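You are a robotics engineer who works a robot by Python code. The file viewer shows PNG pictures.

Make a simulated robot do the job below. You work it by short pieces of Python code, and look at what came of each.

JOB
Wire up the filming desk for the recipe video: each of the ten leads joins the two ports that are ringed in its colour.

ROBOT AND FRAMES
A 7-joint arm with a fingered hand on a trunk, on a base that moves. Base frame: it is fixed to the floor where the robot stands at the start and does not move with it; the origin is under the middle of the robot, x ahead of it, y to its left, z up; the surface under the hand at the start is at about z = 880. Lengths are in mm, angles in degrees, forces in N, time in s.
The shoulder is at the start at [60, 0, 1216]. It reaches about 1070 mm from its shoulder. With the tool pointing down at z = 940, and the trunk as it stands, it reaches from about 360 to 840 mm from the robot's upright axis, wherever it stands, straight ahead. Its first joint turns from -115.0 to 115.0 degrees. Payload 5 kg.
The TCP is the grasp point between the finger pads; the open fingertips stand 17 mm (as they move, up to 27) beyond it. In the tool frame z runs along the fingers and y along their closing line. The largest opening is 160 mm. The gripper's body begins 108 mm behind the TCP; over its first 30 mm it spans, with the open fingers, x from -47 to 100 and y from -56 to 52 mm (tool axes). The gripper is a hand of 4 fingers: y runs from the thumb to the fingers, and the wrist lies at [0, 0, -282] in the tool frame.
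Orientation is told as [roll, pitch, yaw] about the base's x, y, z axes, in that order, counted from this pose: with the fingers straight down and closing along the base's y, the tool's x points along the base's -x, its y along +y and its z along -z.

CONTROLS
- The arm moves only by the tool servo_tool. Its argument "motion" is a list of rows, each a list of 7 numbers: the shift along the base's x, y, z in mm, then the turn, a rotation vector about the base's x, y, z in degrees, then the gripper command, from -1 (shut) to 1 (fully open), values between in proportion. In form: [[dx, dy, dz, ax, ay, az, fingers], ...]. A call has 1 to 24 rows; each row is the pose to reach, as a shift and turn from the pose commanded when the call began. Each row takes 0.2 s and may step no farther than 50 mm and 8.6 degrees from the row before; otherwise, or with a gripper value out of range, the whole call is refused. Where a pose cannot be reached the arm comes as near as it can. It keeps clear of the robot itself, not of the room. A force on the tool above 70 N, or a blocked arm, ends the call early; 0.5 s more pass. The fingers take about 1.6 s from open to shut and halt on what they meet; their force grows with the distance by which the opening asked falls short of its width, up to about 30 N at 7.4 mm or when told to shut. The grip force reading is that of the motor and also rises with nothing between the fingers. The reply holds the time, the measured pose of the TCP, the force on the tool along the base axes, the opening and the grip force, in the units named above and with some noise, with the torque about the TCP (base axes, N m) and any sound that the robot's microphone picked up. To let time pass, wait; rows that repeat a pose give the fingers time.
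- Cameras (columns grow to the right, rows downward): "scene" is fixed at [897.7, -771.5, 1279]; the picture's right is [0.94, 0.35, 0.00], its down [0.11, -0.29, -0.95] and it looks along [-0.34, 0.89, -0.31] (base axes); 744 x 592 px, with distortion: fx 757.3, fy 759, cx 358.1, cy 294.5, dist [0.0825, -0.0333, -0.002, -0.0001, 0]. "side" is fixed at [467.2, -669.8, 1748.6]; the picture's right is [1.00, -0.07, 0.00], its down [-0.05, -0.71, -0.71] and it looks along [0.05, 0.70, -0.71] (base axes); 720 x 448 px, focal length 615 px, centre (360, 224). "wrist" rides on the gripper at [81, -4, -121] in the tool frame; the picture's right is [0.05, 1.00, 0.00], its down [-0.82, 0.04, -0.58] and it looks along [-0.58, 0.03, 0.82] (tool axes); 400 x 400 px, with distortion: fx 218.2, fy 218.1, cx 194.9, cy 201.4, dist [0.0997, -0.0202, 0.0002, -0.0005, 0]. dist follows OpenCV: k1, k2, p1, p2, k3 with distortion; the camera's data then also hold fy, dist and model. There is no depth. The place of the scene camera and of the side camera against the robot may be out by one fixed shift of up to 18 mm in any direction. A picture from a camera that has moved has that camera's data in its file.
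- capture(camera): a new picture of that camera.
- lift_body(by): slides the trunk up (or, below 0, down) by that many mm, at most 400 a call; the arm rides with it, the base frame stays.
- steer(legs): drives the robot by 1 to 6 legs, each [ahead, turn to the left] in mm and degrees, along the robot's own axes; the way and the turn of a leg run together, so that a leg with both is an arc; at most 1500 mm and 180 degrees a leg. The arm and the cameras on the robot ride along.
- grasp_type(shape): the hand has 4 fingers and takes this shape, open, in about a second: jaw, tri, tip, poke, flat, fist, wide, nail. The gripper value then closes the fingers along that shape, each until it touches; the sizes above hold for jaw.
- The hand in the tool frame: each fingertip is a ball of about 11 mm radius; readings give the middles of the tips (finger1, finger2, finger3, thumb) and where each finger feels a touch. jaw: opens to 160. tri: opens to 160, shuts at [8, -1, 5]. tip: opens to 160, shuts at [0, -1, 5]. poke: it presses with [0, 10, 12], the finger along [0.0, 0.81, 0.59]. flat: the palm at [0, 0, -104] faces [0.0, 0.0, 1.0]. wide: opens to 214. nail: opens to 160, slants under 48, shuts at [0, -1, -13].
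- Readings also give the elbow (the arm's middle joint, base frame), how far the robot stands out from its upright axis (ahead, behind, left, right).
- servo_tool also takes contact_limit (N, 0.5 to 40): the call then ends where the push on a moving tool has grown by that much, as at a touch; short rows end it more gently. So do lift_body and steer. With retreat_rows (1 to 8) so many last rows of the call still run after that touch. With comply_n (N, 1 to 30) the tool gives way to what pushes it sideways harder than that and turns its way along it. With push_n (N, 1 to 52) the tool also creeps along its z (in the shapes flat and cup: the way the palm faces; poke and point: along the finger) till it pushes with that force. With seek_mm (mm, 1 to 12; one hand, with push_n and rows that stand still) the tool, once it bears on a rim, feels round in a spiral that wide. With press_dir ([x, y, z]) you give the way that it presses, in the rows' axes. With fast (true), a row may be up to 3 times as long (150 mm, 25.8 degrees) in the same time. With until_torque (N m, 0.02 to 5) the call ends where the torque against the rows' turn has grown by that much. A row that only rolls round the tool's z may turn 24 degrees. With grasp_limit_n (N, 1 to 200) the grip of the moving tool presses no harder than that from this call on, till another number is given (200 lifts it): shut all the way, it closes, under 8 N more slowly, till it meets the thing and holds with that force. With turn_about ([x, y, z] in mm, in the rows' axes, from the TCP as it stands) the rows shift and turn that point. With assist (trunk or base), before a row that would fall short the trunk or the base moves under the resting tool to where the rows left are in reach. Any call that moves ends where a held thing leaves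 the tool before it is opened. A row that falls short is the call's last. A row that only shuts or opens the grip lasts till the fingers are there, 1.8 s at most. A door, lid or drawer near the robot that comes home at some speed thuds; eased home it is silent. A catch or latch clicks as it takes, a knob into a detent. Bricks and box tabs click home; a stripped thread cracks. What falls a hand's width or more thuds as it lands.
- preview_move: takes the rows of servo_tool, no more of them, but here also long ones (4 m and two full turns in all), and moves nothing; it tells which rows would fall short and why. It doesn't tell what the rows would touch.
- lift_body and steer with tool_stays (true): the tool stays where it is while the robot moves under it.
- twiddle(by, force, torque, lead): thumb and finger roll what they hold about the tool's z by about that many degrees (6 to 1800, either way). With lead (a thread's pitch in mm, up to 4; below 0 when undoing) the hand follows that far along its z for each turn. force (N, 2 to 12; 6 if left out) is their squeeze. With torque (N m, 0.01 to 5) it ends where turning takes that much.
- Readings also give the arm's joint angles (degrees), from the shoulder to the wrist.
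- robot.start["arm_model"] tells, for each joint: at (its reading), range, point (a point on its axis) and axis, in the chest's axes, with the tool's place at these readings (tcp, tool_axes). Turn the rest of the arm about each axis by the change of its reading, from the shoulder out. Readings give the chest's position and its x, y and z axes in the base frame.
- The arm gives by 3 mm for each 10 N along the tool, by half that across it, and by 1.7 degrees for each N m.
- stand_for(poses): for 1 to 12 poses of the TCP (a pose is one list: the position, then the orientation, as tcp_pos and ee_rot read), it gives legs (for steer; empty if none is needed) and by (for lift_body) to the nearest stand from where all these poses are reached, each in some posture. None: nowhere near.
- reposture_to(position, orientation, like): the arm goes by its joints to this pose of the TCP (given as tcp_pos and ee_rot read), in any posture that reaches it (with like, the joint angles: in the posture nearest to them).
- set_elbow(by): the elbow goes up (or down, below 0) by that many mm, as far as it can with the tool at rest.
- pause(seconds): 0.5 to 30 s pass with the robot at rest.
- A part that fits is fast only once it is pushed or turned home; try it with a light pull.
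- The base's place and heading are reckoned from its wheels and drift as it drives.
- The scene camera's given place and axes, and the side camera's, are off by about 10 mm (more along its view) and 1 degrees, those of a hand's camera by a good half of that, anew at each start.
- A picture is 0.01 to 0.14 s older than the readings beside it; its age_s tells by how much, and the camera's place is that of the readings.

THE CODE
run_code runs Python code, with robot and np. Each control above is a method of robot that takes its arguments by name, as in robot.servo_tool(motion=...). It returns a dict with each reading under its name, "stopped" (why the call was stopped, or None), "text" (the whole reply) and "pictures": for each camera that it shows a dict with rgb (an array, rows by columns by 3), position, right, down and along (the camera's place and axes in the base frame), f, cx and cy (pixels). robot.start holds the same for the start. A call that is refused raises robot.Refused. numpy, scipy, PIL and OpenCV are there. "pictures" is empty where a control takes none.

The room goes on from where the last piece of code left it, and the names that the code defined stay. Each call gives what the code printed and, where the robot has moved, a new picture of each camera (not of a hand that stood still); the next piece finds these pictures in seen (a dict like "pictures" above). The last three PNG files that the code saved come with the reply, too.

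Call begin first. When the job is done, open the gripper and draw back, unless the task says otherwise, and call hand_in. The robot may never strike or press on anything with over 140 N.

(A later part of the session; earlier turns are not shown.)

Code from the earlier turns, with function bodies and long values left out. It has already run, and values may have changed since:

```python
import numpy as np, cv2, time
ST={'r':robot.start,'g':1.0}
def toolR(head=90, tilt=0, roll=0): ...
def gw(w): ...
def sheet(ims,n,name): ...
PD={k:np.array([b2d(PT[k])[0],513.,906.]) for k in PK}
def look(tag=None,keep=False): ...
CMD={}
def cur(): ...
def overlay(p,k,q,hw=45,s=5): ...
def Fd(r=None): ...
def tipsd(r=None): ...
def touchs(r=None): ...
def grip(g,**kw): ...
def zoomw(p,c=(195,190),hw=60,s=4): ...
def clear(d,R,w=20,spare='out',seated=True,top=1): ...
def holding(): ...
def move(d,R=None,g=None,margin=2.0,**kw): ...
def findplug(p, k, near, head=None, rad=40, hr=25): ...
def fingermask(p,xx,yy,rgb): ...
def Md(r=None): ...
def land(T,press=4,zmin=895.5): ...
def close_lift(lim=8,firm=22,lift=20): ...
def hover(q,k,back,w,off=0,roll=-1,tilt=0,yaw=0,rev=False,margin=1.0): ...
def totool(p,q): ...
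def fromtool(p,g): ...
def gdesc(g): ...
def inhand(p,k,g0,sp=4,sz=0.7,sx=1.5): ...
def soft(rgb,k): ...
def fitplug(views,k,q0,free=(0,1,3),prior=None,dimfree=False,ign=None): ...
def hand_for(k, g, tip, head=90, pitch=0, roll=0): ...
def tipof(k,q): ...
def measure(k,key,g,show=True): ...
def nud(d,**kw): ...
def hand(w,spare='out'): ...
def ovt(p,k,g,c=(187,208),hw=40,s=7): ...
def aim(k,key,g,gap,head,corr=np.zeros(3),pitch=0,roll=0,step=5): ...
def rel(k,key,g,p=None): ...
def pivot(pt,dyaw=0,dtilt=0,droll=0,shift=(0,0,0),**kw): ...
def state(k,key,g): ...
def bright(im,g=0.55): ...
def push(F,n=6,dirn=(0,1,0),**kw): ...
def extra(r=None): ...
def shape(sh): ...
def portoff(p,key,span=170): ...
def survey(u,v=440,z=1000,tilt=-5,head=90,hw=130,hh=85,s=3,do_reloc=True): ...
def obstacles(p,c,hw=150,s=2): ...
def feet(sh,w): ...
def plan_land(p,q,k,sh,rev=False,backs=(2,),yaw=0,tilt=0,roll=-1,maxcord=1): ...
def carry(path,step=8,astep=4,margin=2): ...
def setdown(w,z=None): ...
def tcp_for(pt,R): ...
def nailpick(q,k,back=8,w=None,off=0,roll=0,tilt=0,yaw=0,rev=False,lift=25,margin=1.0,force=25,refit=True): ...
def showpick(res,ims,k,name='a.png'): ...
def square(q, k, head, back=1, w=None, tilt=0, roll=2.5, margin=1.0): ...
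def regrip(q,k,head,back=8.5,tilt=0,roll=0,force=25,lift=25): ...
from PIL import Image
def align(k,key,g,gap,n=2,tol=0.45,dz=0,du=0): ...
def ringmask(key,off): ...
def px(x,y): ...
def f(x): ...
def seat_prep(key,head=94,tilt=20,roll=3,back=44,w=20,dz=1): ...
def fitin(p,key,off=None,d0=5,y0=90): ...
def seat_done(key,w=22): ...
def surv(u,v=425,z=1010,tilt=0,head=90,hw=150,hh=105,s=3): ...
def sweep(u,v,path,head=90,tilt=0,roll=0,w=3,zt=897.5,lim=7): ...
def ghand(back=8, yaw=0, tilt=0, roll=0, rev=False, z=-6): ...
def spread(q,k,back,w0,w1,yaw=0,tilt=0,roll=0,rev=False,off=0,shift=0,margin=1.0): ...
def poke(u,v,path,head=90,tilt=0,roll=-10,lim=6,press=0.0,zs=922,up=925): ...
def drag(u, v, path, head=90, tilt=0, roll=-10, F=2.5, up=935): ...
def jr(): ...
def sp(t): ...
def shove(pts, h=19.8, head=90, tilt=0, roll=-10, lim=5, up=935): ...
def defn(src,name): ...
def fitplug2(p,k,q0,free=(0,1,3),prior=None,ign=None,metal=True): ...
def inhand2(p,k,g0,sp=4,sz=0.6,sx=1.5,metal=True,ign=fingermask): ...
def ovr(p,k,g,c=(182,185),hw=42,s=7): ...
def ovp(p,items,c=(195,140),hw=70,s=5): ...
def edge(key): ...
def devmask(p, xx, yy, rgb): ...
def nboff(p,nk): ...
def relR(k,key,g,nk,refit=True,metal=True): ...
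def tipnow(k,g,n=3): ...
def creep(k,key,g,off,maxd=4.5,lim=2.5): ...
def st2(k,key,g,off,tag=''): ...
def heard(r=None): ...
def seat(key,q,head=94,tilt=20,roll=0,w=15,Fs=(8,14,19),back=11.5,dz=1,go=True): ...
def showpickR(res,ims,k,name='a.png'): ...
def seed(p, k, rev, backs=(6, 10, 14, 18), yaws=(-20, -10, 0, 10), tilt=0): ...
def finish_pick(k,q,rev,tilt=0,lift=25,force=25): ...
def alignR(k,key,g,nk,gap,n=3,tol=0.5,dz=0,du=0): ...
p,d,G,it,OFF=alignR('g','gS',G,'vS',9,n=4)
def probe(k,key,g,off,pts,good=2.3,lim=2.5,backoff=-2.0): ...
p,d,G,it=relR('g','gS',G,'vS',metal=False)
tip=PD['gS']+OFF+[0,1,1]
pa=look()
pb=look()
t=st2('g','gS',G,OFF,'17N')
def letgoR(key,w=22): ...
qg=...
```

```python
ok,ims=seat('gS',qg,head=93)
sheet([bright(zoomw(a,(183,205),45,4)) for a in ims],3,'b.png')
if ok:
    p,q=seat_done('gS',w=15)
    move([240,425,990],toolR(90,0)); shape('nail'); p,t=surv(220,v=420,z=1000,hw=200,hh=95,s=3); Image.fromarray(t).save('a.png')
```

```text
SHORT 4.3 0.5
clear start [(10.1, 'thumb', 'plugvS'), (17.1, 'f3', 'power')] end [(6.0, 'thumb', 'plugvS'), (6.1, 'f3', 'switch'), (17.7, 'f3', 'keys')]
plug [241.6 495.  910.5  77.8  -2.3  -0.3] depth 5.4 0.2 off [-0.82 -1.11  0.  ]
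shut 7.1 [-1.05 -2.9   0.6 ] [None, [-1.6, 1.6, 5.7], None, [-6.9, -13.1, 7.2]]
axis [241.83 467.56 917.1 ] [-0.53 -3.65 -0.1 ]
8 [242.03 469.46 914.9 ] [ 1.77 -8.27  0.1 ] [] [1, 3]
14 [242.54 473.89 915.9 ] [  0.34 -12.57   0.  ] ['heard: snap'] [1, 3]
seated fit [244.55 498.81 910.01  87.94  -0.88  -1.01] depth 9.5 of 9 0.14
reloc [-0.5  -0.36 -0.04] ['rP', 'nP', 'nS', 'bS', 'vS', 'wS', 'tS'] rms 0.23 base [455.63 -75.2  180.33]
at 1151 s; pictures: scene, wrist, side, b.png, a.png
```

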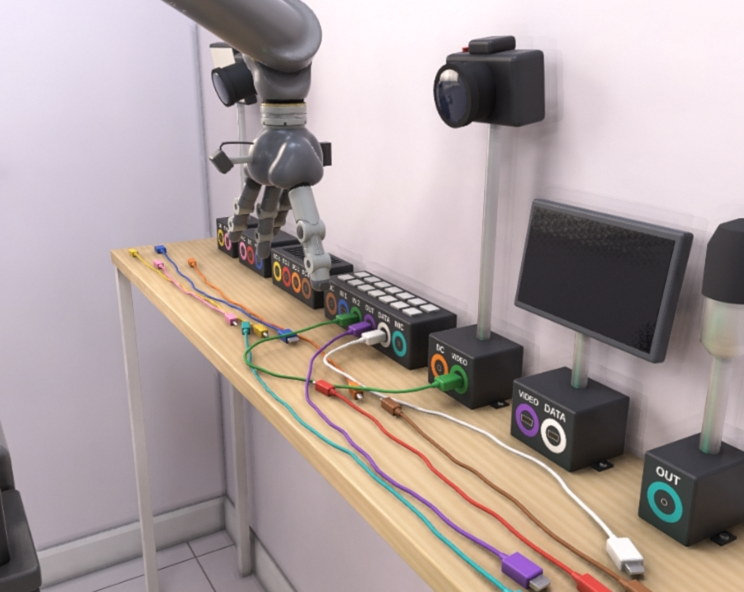

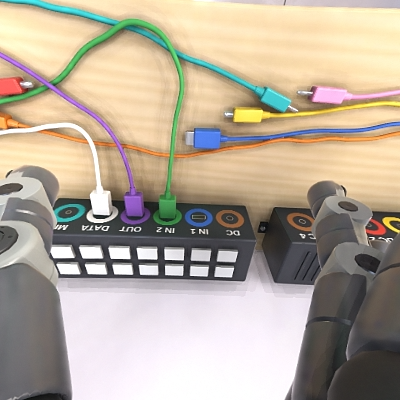

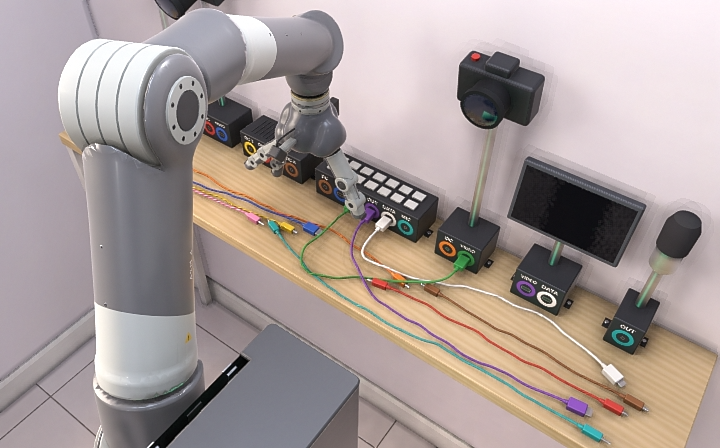

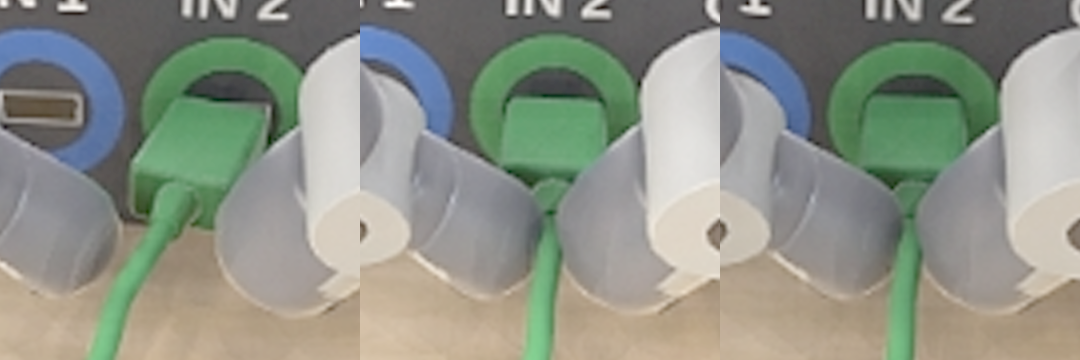

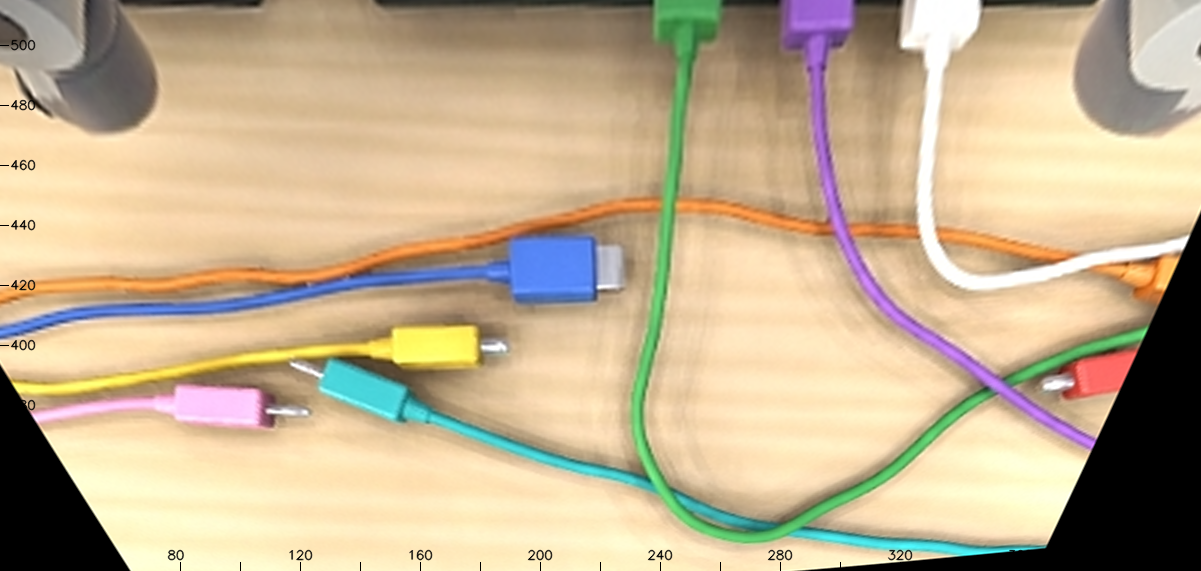

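```python
move([190,420,985],toolR(90,0)); shape('poke'); grip(1)
poke(176,440,[(2,14),(6,30)],roll=-25,press=0.7)
poke(206,397,[(-22,0)],head=0,roll=-15,press=0.0)
move([200,425,995],toolR(90,0),margin=None); shape('nail'); p=look()
qb,e,sc=findplug(p,'b',(204,423),0); print(qb,e,sc)
pl,im=plan_land(p,qb,'b','nail',rev=True,backs=(9,8),yaw=-12,tilt=-13,roll=2.5)
Image.fromarray(im).save('a.png')
```

```text
down: ball [180.82 441.47  17.8 ] None
    [181.59 452.9   17.7 ] [ 0.22 -1.01  2.3 ] None
    [184.76 470.4   17.  ] [-0.48 -0.82  0.3 ] None
down: ball [207.61 397.75  14.86] [None, None, None, [-4.8, 4.1, 18.9]]
    [184.32 396.    16.76] [ 0.84 -0.2   0.6 ] None
[205.58 422.75 885.45   1.88   0.     0.  ] 0.15279024767429383 0.91907865
landing {'back': 9, 'w': 24.4, 'off': 1.0} cord gap 0.4 plug gap 4.0 swept [0. 0.] (8.6, 'thumb', 'switch')
at 1177 s; pictures: scene, wrist, side, a.png
```

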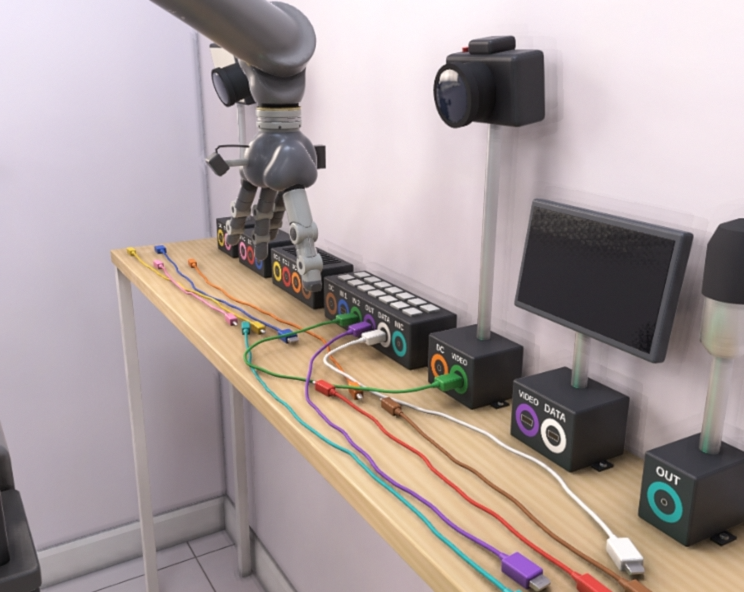

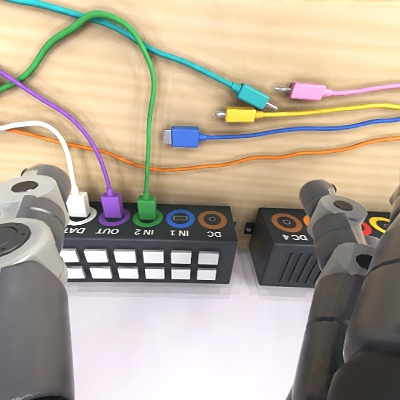

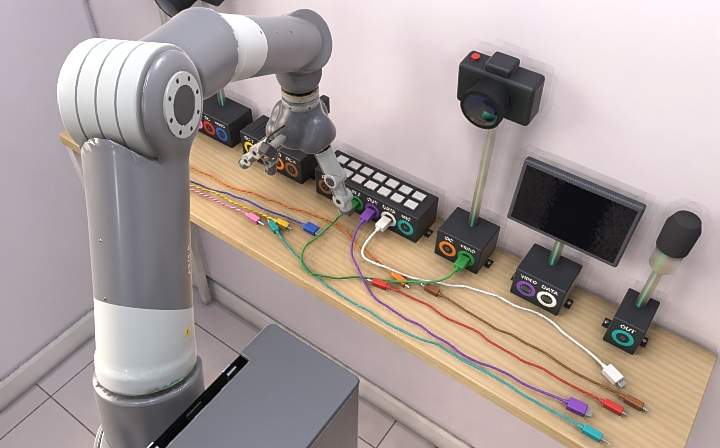

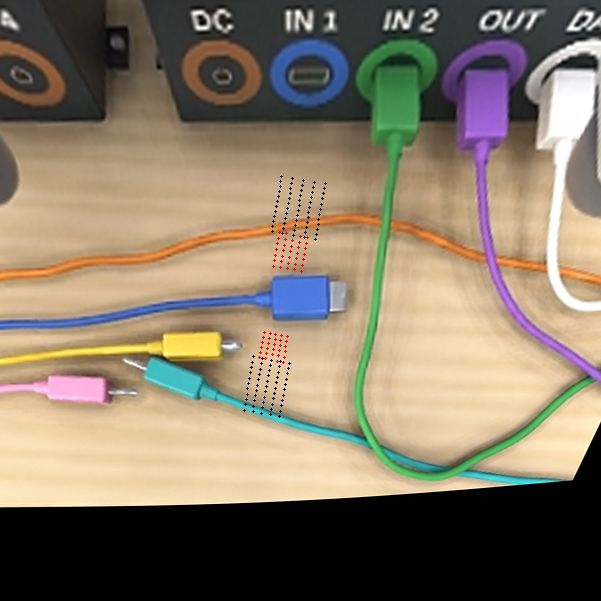

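```python
grip(gw(25)); 
for h in (0,-90): move([200,410,985],toolR(h,0,0))
move([197,420,960],toolR(170,-13,2.5)); print(jr())
res,ims=nailpick(qb,'b',back=9.5,w=25,off=1.2,yaw=-12,tilt=-13,roll=2.5,rev=True)
print(ST['r']['fingertips'],ST['r']['finger_force'])
showpickR(res,ims,'b')
```

```text
([80.0, -360.0], [16.7, 52.6, -75.7, 91.4, 9.7, 96.9, 154.1])
refit [-2.02  1.24] -0.7 0.14
down [193.41 421.23 879.7 ] F [-0.72 -0.23  4.8 ] tips [23.72 12.26  9.9  12.87] [None, None, None, -15.9]
shut 13.9 25.5 [None, [-2.0, 8.2, -8.8], [-33.0, 109.0, -3.2], [1.4, -12.0, -10.1]]
on desk: centre(tool) [ 9.7  -3.23 -4.71] yaw -173.6 pitchup -12.2 roll 3.9 0.16
lifted : centre(tool) [10.17 -3.09 -4.64] yaw -173.3 pitchup -10.0 roll 3.0 0.15 w 13.1 [None, [-1.1, 7.1, -12.1], None, [1.1, -11.0, -11.1]]
[[30.2, 94.7, 4.3], [-0.6, 15.9, -12.4], [-30.2, 94.4, 5.8], [0.3, -21.5, -13.9]] 11.1
at 1200 s; pictures: scene, wrist, side, a.png
```

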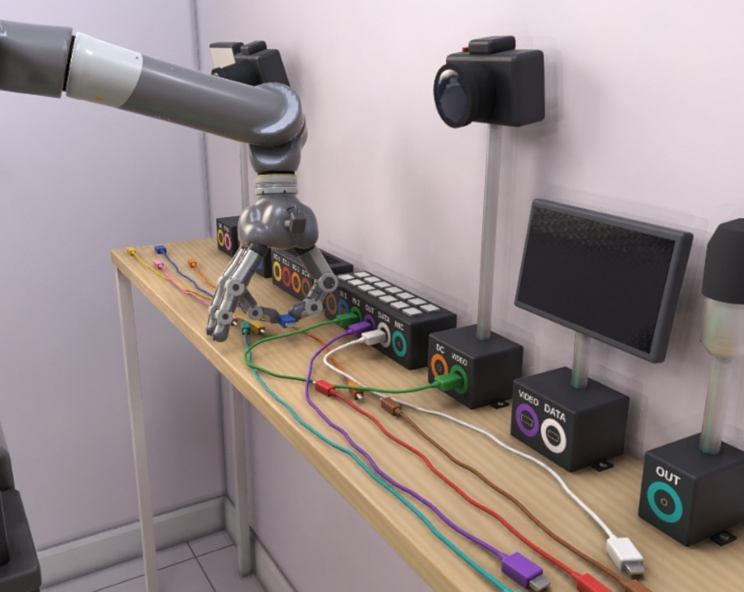

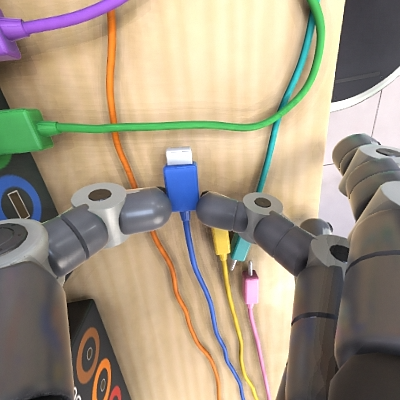

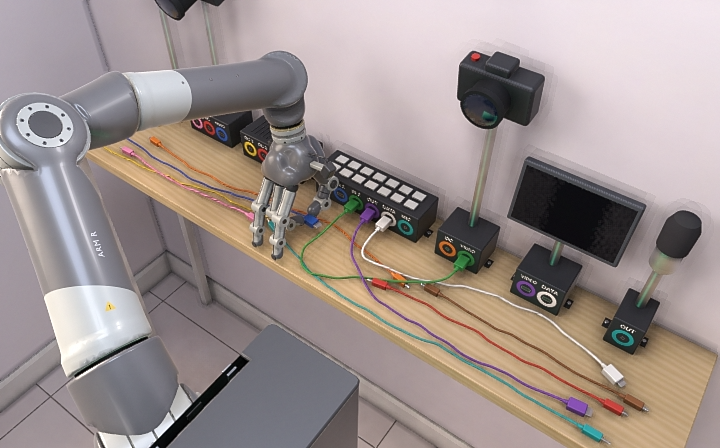

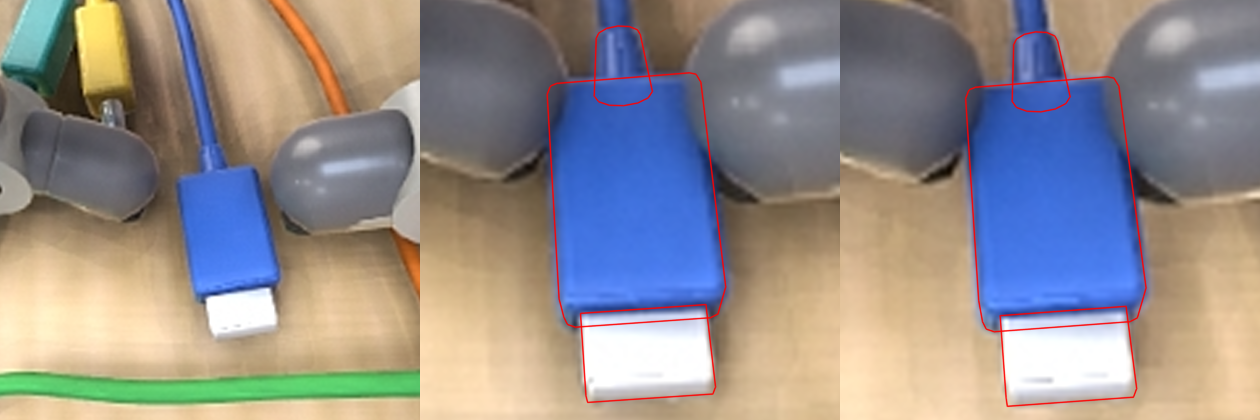

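```python
G=res[1]
for ph in (85,82):
  for dep in (0,3,5):
    T2,R2=hand_for('b',G,PD['bS']+[0,dep,0],ph,0,-1.5); print(ph,dep,T2,clear(T2,R2,12,'in',top=4))
T,R=hand_for('b',G,PD['bS']+[0,-28,30],83,0,-1.5)
c=cur()
ok=carry([([c[0],c[1],965],CMD['R']),([200,435,965],toolR(225,-12,3)),([T[0],T[1],960],R),(T,R)],step=8); print(ok,holding(),Fd(),ST['r']['finger_force'],jr())
T,R=hand_for('b',G,PD['bS']+[0,-22,0.5],83,0,-1.5); r=move(T,R,step=4,contact_limit=4,margin=None); print(r['stopped'],Fd(),touchs(),tipsd())
p,d,G,it=relR('b','bS',G,'gS')
Image.fromarray(ovp(p,it,c=(205,160),hw=75,s=4)).save('a.png')
```

```text
85 0 [207.66 480.62 903.58] [(-6.2, 'f1', 'plugwS'), (3.7, 'finger', 'pluggS'), (5.8, 'f1', 'plugvS'), (13.2, 'f1', 'switch')]
85 3 [207.66 483.62 903.58] [(-6.2, 'f1', 'plugwS'), (1.3, 'finger', 'pluggS'), (5.8, 'f1', 'plugvS'), (10.2, 'f1', 'switch')]
85 5 [207.66 485.62 903.58] [(-6.2, 'f1', 'plugwS'), (-0.2, 'finger', 'pluggS'), (5.8, 'f1', 'plugvS'), (8.2, 'f1', 'switch')]
82 0 [205.96 480.69 903.58] [(-4.8, 'f1', 'plugwS'), (4.5, 'f1', 'plugvS'), (5.6, 'finger', 'pluggS'), (10.9, 'thumb', 'switch')]
82 3 [205.96 483.69 903.58] [(-4.9, 'f1', 'plugwS'), (2.9, 'finger', 'pluggS'), (4.5, 'f1', 'plugvS'), (7.9, 'thumb', 'switch')]
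82 5 [205.96 485.69 903.58] [(-4.9, 'f1', 'plugwS'), (1.2, 'finger', 'pluggS'), (4.5, 'f1', 'plugvS'), (5.9, 'thumb', 'switch')]
True True [ 0.25 -0.44 -0.2 ] 11.5 ([170.0, -300.0], [22.8, 33.5, -56.0, 104.0, 8.9, 58.9, 91.1])
None [-0.55 -0.74  0.  ] [None, [-1.1, 8.4, -11.0], None, [-0.9, -11.4, -11.3]] [[304.38 466.04 909.16]
 [221.07 452.26 916.25]
 [292.13 408.51 898.32]
 [184.97 460.51 915.67]]
  tip-port [  3.04 -21.44  -0.58] off [-1.59  0.28] plug ypr [81.5  0.4 -2.4] e 0.17 0.19 F [-0.55 -0.74  0.  ] w 12.5 11.1 [1, 3]
at 1211 s; pictures: scene, wrist, side, a.png
```

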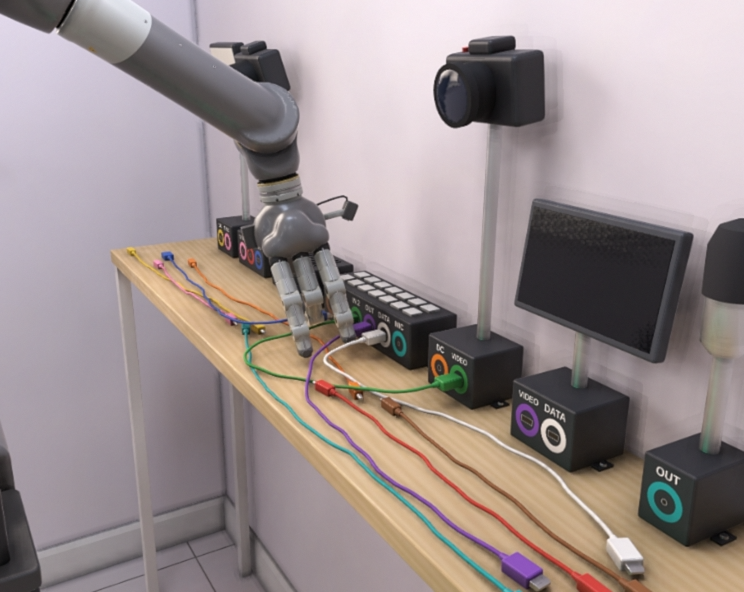

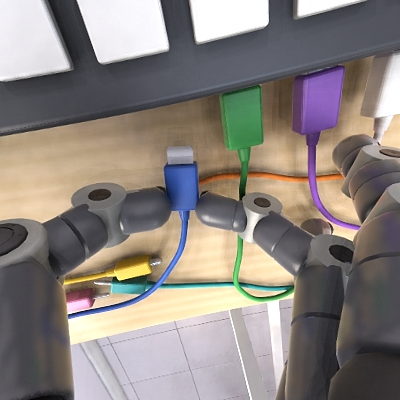

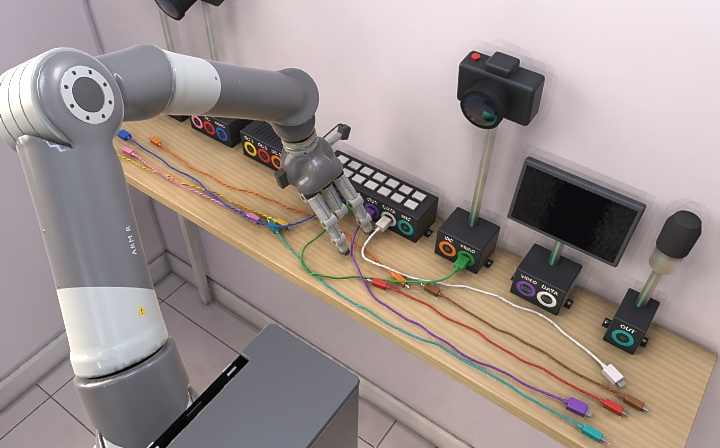

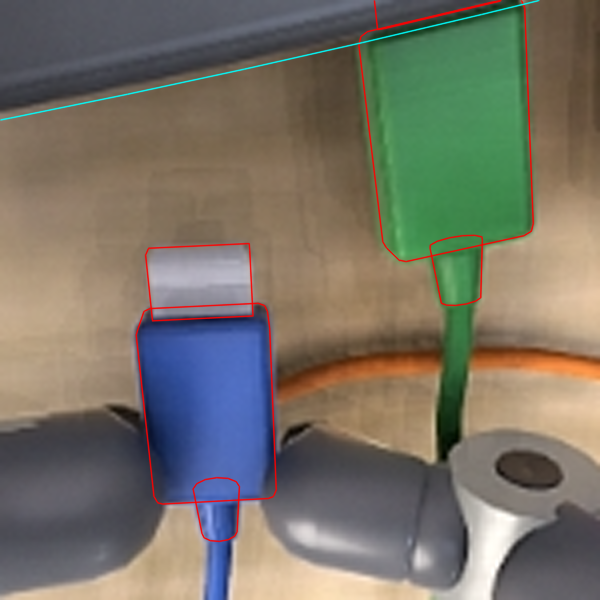

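```python
pivot(tipof('b',it[0][1]),dyaw=-1.5,droll=0.5)
p,d,G,it,OFF=alignR('b','bS',G,'gS',9,n=4,dz=0.8); print(tipsd()[0],OFF)
im=ovp(p,it,c=(205,165),hw=70,s=4)
t=creep('b','bS',G,OFF); print(touchs(),tipsd()[0])
p=look(); sheet([im,ovp(p,[('b',fromtool(p,G))],c=(205,175),hw=70,s=4)],2,'a.png')
```

```text
tip-port [  3.13 -21.78  -0.02] off [-0.99 -0.54] plug ypr [80.   0.6 -2.5] e 0.15 0.15 F [-0.15 -0.13  0.1 ] w 12.5 11.2 [1, 3]
  tip-port [ -0.3  -10.97   0.62] off [-0.85  0.32] plug ypr [80.   0.7 -2.9] e 0.16 0.22 F [ 0.28 -0.02 -0.4 ] w 12.5 11.0 [1, 3]
  tip-port [ 0.68 -8.94  0.63] off [-1.04  0.47] plug ypr [80.   1.1 -2.4] e 0.17 0.23 F [ 0.4  -0.31 -1.5 ] w 12.5 11.1 [1, 3]
  tip-port [ 0.51 -9.14  0.62] off [-1.04  0.58] plug ypr [80.1  1.3 -2.3] e 0.16 0.23 F [-0.09 -0.35 -0.1 ] w 12.5 10.9 [1, 3]
[302.05 476.04 911.67] [-1.04  0.58  0.  ]
  creep -> [ 1.06 -5.96  1.57] stopped F [-0.51 -1.24 -0.3 ] M [ 0.    0.   -0.18] [0, 1, 3] 25.0
[[37.7, 102.7, 10.7], [-1.9, 8.6, -9.5], None, [1.5, -11.4, -10.2]] [304.87 478.08 913.33]
at 1215 s; pictures: scene, wrist, side, a.png
```

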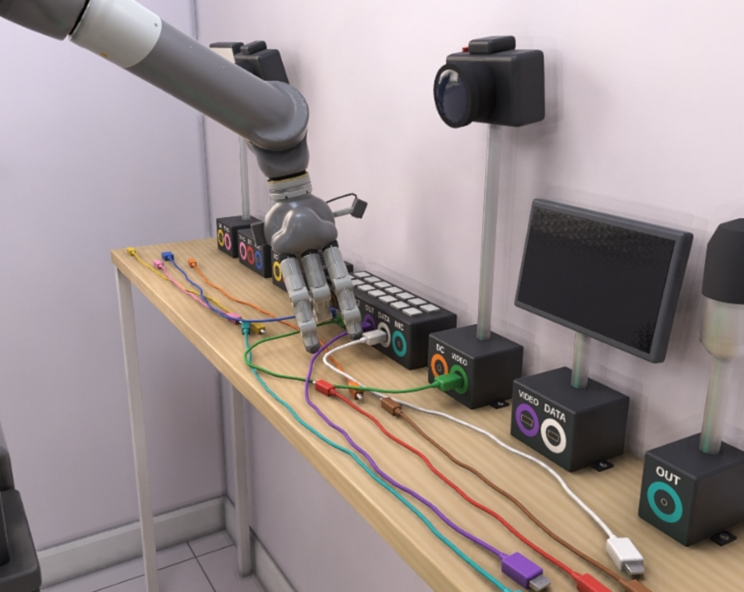

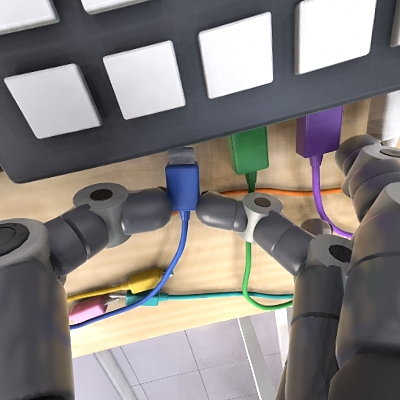

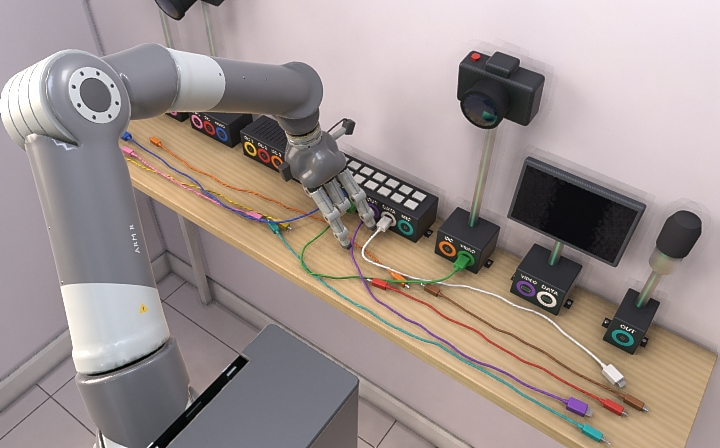

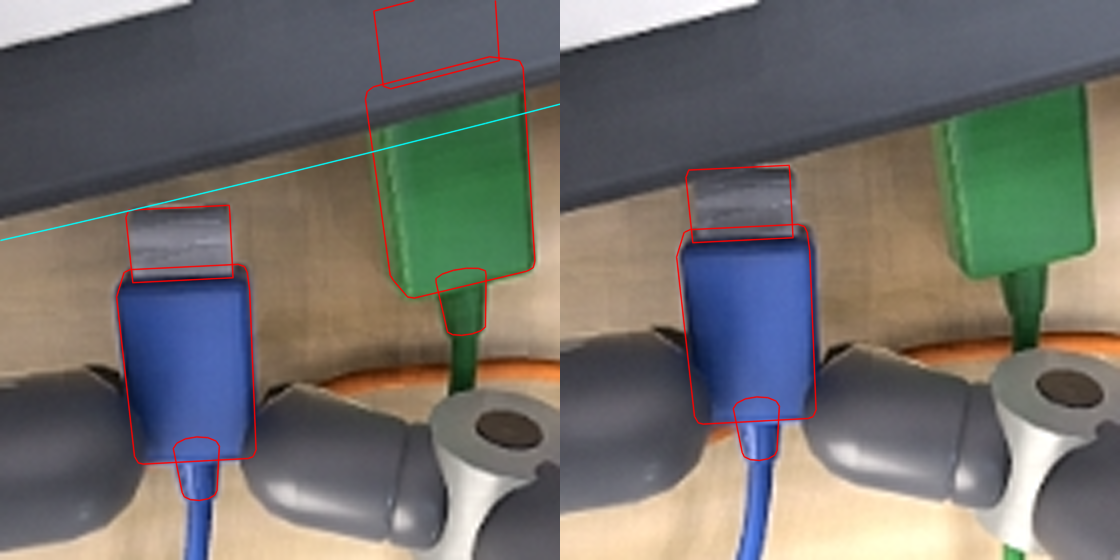

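```python
nud([0,-3,0],step=1.5); pivot(tipnow('b',G,1),dyaw=-3.5,droll=-0.7)
p,d,G,it,OFF=alignR('b','bS',G,'gS',7.5,n=4,dz=0.8,du=-0.4); print(tipsd()[0],OFF, clear(cur()+[0,12,0],CMD['R'],12,'in',top=4))
im=ovp(p,it,c=(205,165),hw=70,s=4)
t=creep('b','bS',G,OFF); print(touchs(),tipsd()[0])
p=look(); sheet([im,ovp(p,[('b',fromtool(p,G))],c=(205,175),hw=70,s=4)],2,'a.png')
```

```text
tip-port [ 0.57 -9.19 -0.48] off [-0.69  0.43] plug ypr [76.3  1.4 -2.6] e 0.17 0.22 F [ 0.1   0.49 -1.1 ] w 11.6 16.0 [1, 3]
  tip-port [ 0.25 -8.01  0.42] off [-1.32  0.77] plug ypr [76.1  1.5 -3.5] e 0.17 0.25 F [-0.47 -0.68  0.1 ] w 11.9 11.0 [1, 3]
  tip-port [-0.19 -6.3   0.87] off [-1.8 -0.2] plug ypr [75.9  1.7 -4.8] e 0.17 0.23 F [ 0.69 -0.33 -0.3 ] w 11.9 10.9 [1, 3]
[298.23 473.66 912.7 ] [-1.8 -0.2  0. ] [(-0.1, 'f1', 'plugwS'), (0.9, 'thumb', 'switch'), (1.6, 'f1', 'plugvS'), (5.7, 'finger', 'pluggS')]
  creep -> [1.69 0.49 1.64] stopped F [ 0.27 -1.22 -0.1 ] M [ 0.   -0.04 -0.12] [0, 1, 3] 25.4
[[31.3, 84.2, 4.2], [-2.4, 7.5, -8.9], None, [0.7, -11.0, -9.9]] [301.47 479.32 914.77]
at 1221 s; pictures: scene, wrist, side, a.png
```

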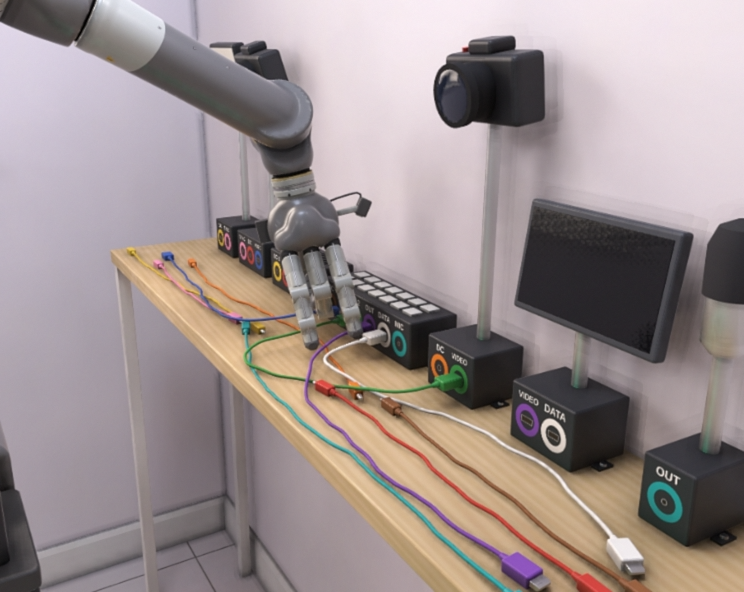

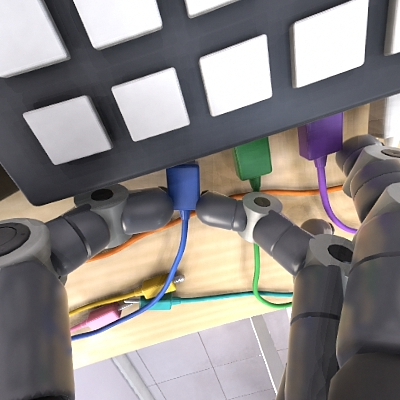

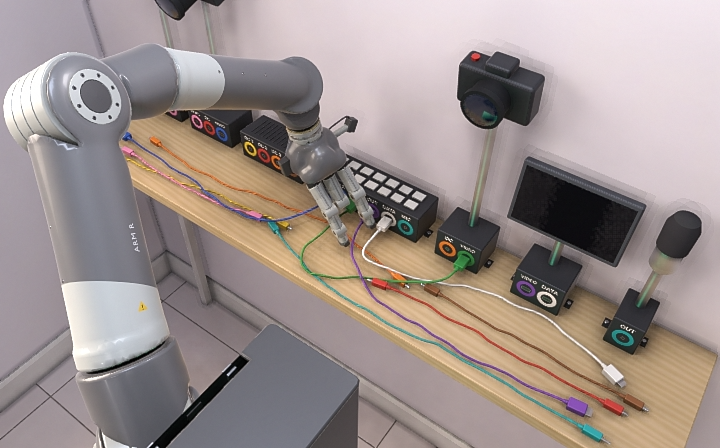

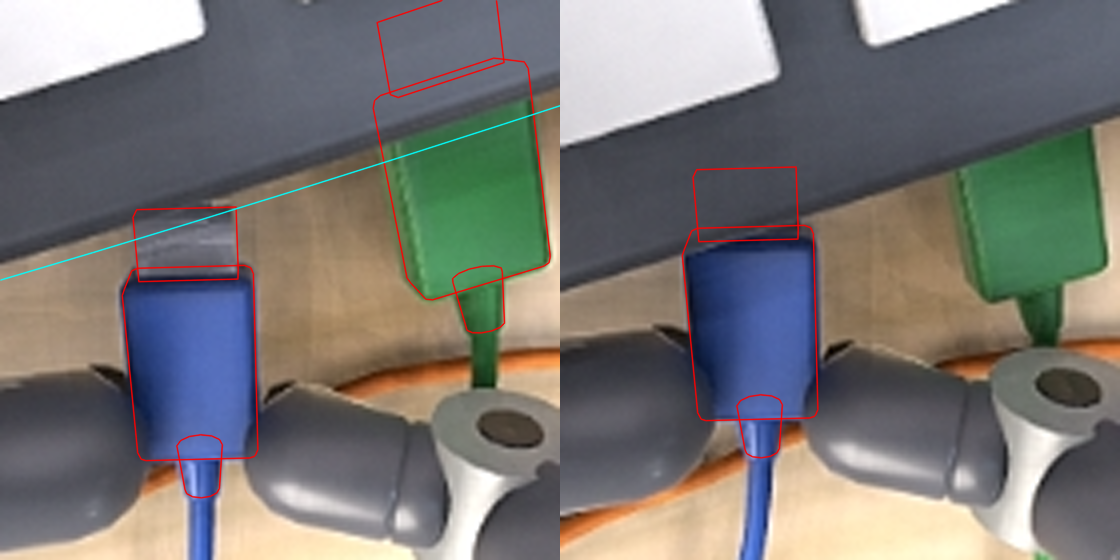

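```python
nud([-0.4,0,-0.5],step=1)
push(6,n=6); st2('b','bS',G,OFF,'6N'); print(touchs(),tipsd()[0]); pa=look()
push(10,n=6); st2('b','bS',G,OFF,'10N'); print(touchs(),tipsd()[0]); pb=look()
sheet([bright(ovp(a,[('b',fromtool(a,G))],c=(205,185),hw=55,s=5)) for a in (pa,pb)],2,'a.png')
```

```text
6N tip [0.16 0.82 1.02] F [ 1.11 -5.53  0.5 ] M [ 0.04  0.01 -0.12] [0, 1, 3] w 10.8 24.4 []
[[30.2, 85.8, 4.4], [-0.5, 9.1, -9.0], None, [1.2, -11.3, -10.4]] [300.07 479.47 914.23]
  10N tip [-0.04  1.26  1.53] F [ 0.54 -9.75  1.1 ] M [ 0.09  0.02 -0.18] [0, 1, 3] w 10.8 25.4 []
[[31.1, 85.9, 4.3], [-1.7, 9.0, -10.2], None, [-0.5, -11.0, -10.0]] [300.85 479.71 915.02]
at 1224 s; pictures: scene, wrist, side, a.png
```

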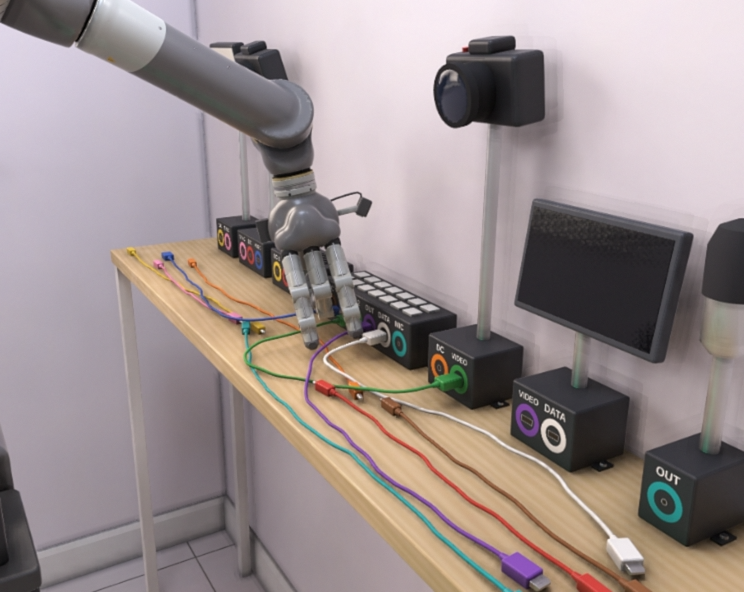

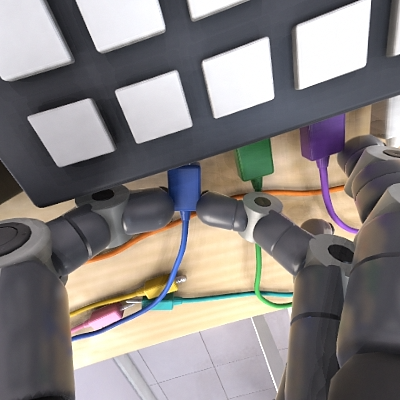

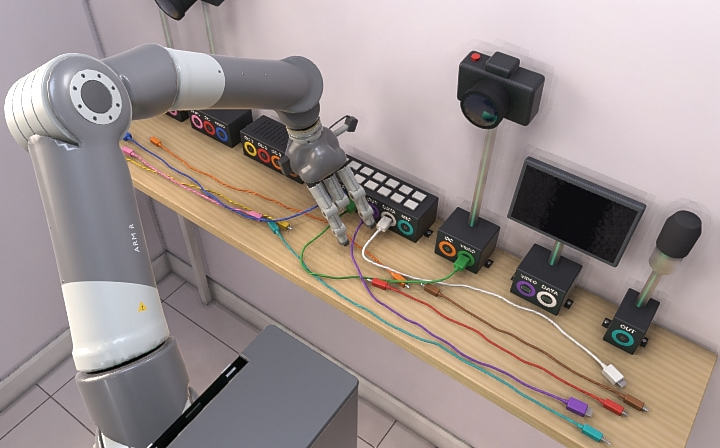

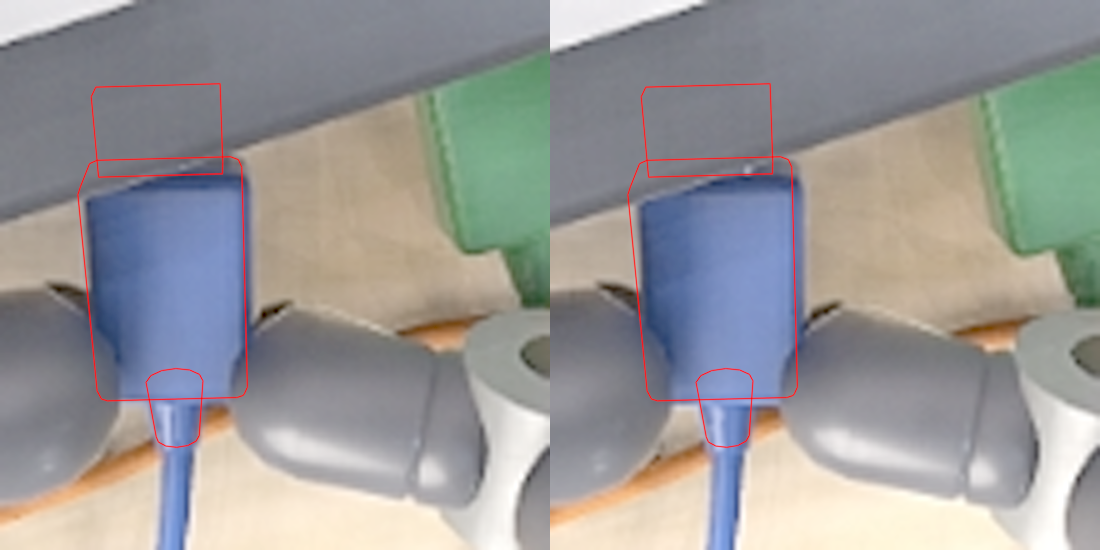

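```python
push(3,n=4); tip=PD['bS']+OFF+[0,0.5,0.8]
pivot(tip,dyaw=2.0,droll=3.8,shift=(2.0,0,-0.8),step=1,astep=1); st2('b','bS',G,OFF,'pivot'); pa=look(); print(touchs(),tipsd()[0],fromtool(pa,G)[3:])
push(11,n=7); st2('b','bS',G,OFF,'11N'); print(touchs(),tipsd()[0]); pb=look()
sheet([bright(ovp(a,[('b',fromtool(a,G))],c=(205,185),hw=55,s=5)) for a in (pa,pb)],2,'a.png')
```

```text
pivot tip [1.75 1.23 1.03] F [-2.88 -2.78  1.5 ] M [ 0.02 -0.1   0.  ] [0, 1, 3] w 10.4 24.6 []
[[34.0, 97.5, 6.4], [-1.3, 9.3, -9.1], None, [1.2, -10.5, -9.9]] [302.   484.24 907.62] [77.87  1.09 -1.37]
  11N tip [1.71 2.24 0.9 ] F [ -1.76 -11.36   1.1 ] M [ 0.09  0.   -0.1 ] [0, 1, 3] w 11.1 25.5 []
[[31.6, 91.7, 0.9], [-0.5, 9.1, -9.7], None, [-0.1, -10.4, -9.8]] [301.9  484.12 908.55]
at 1228 s; pictures: scene, wrist, side, a.png
```

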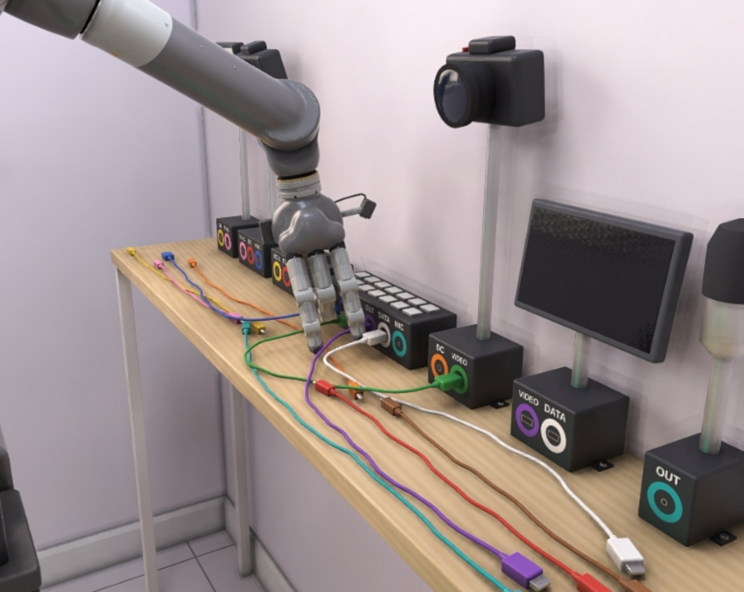

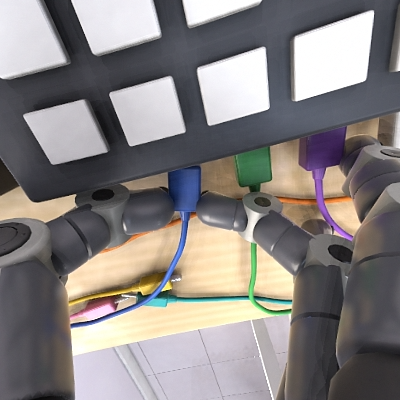

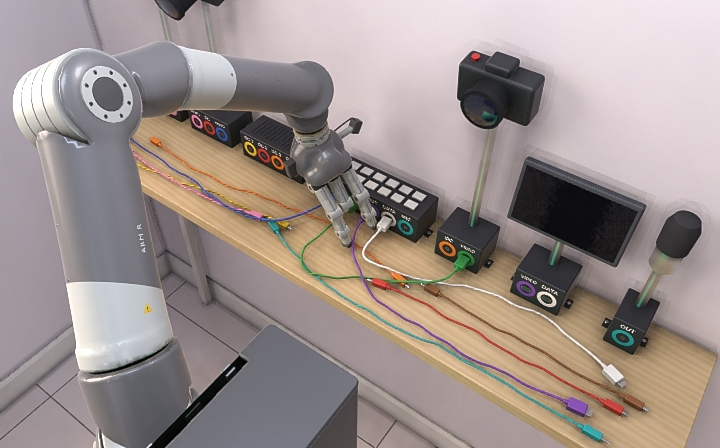

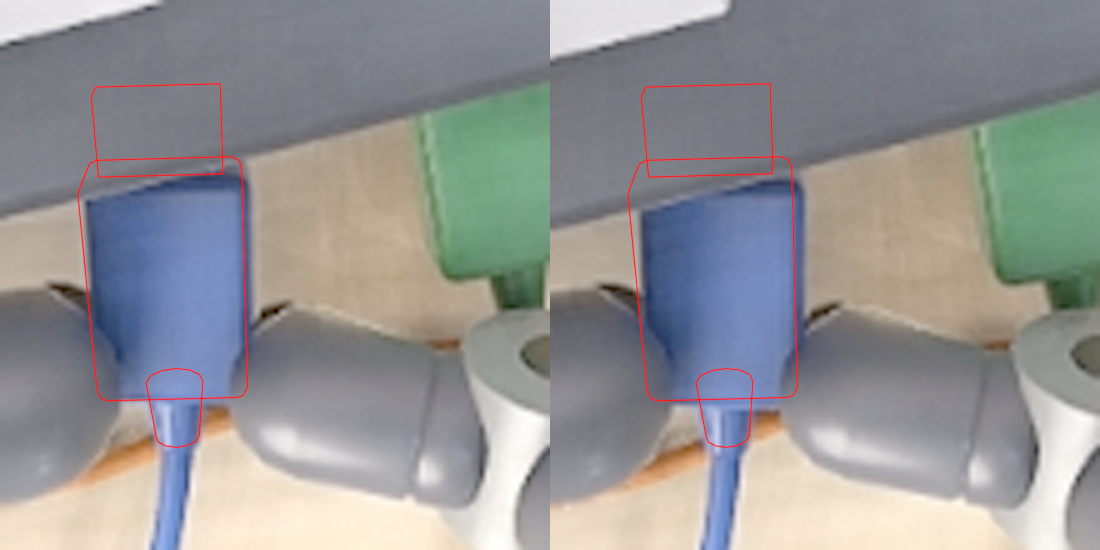

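```python
push(3,n=4); tip=tipnow('b',G,2)
pivot(tip,dyaw=6.0,shift=(-1.5,0,0),step=1,astep=1); st2('b','bS',G,OFF,'pivot'); pa=look(); print(touchs(),tipsd()[0],fromtool(pa,G)[3:])
push(11,n=7); st2('b','bS',G,OFF,'11N'); print(touchs(),tipsd()[0]); pb=look()
sheet([bright(ovp(a,[('b',fromtool(a,G))],c=(205,185),hw=55,s=5)) for a in (pa,pb)],2,'a.png')
```

```text
pivot tip [ 1.45  1.52 -0.12] F [-1.24 -5.73  0.3 ] M [ 0.03 -0.02 -0.26] [0, 1, 3] w 11.0 24.7 []
[[34.4, 96.4, 4.2], [-1.8, 9.6, -9.7], None, [-0.5, -11.6, -9.7]] [301.53 494.2  906.35] [83.36  1.01 -1.24]
  11N tip [ 1.31  1.82 -0.12] F [ -1.95 -11.     1.1 ] M [ 0.1  -0.04 -0.21] [0, 1, 3] w 11.1 25.0 []
[[33.7, 94.8, 3.4], [-0.3, 8.6, -10.0], None, [0.3, -9.9, -9.1]] [301.39 494.66 906.35]
at 1232 s; pictures: scene, wrist, side, a.png
```

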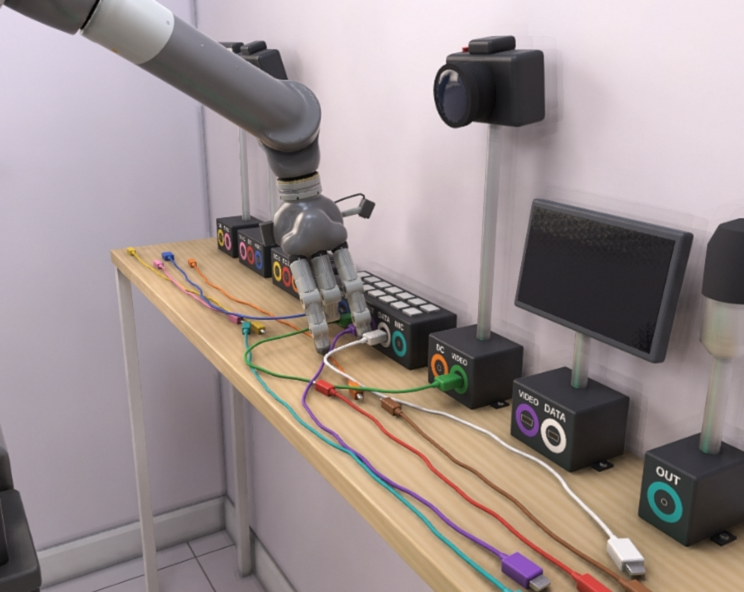

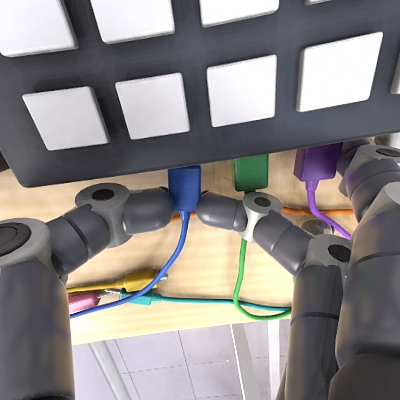

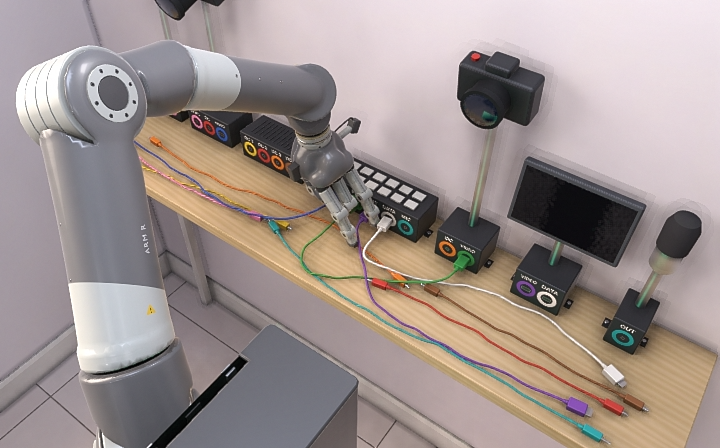

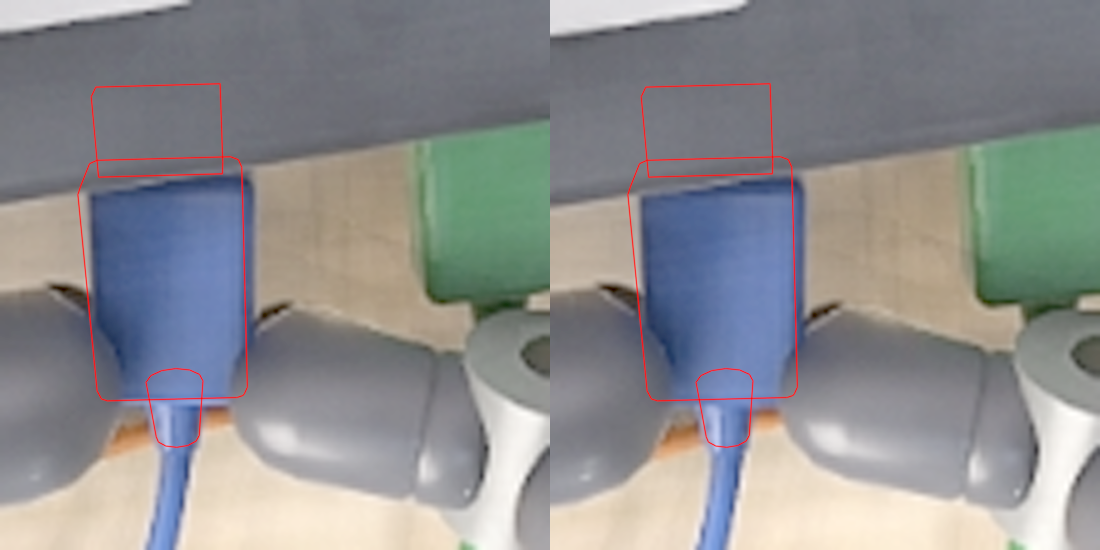

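```python
push(1,n=4); nud([0,-3.5,0],step=1)
p,d,G2,it=relR('b','bS',G,'gS',metal=False); print(gdesc(G2),tipsd()[0],ST['r']['fingertips'][0],Md())
nud([-2,0,0],step=1)
p2,d,G2,it2=relR('b','bS',G2,'gS',metal=False); print(gdesc(G2),tipsd()[0],ST['r']['fingertips'][0],Md(),touchs()[0])
sheet([bright(ovp(p,it,c=(215,175),hw=60,s=5)),bright(ovp(p2,it2,c=(215,175),hw=60,s=5))],2,'a.png')
```

```text
tip-port [ 2.87 -2.96 -0.34] off [-1.4   0.25] plug ypr [82.7  0.4 -0.6] e 0.17 0.34 F [-2.23  0.58  0.9 ] w 11.0 25.2 [0, 1, 3]
centre(tool) [ 8.68 -1.69 -1.39] yaw -176.6 pitchup -9.3 roll 0.2 [302.04 492.17 906.85] [30.4, 91.1, 4.8] [ 0.01 -0.04  0.14]
  tip-port [ 1.1  -3.22 -1.39] off [-1.86  0.51] plug ypr [82.5 -0.  -0.3] e 0.15 0.34 F [ 0.73  0.38 -0.3 ] w 11.0 25.2 [0, 1, 3]
centre(tool) [ 8.48 -1.7  -1.11] yaw -176.6 pitchup -9.6 roll 0.5 [301.8  491.62 906.04] [30.3, 93.8, 4.5] [-0.01  0.02 -0.02] [30.8, 91.1, 1.6]
at 1235 s; pictures: scene, wrist, side, a.png
```

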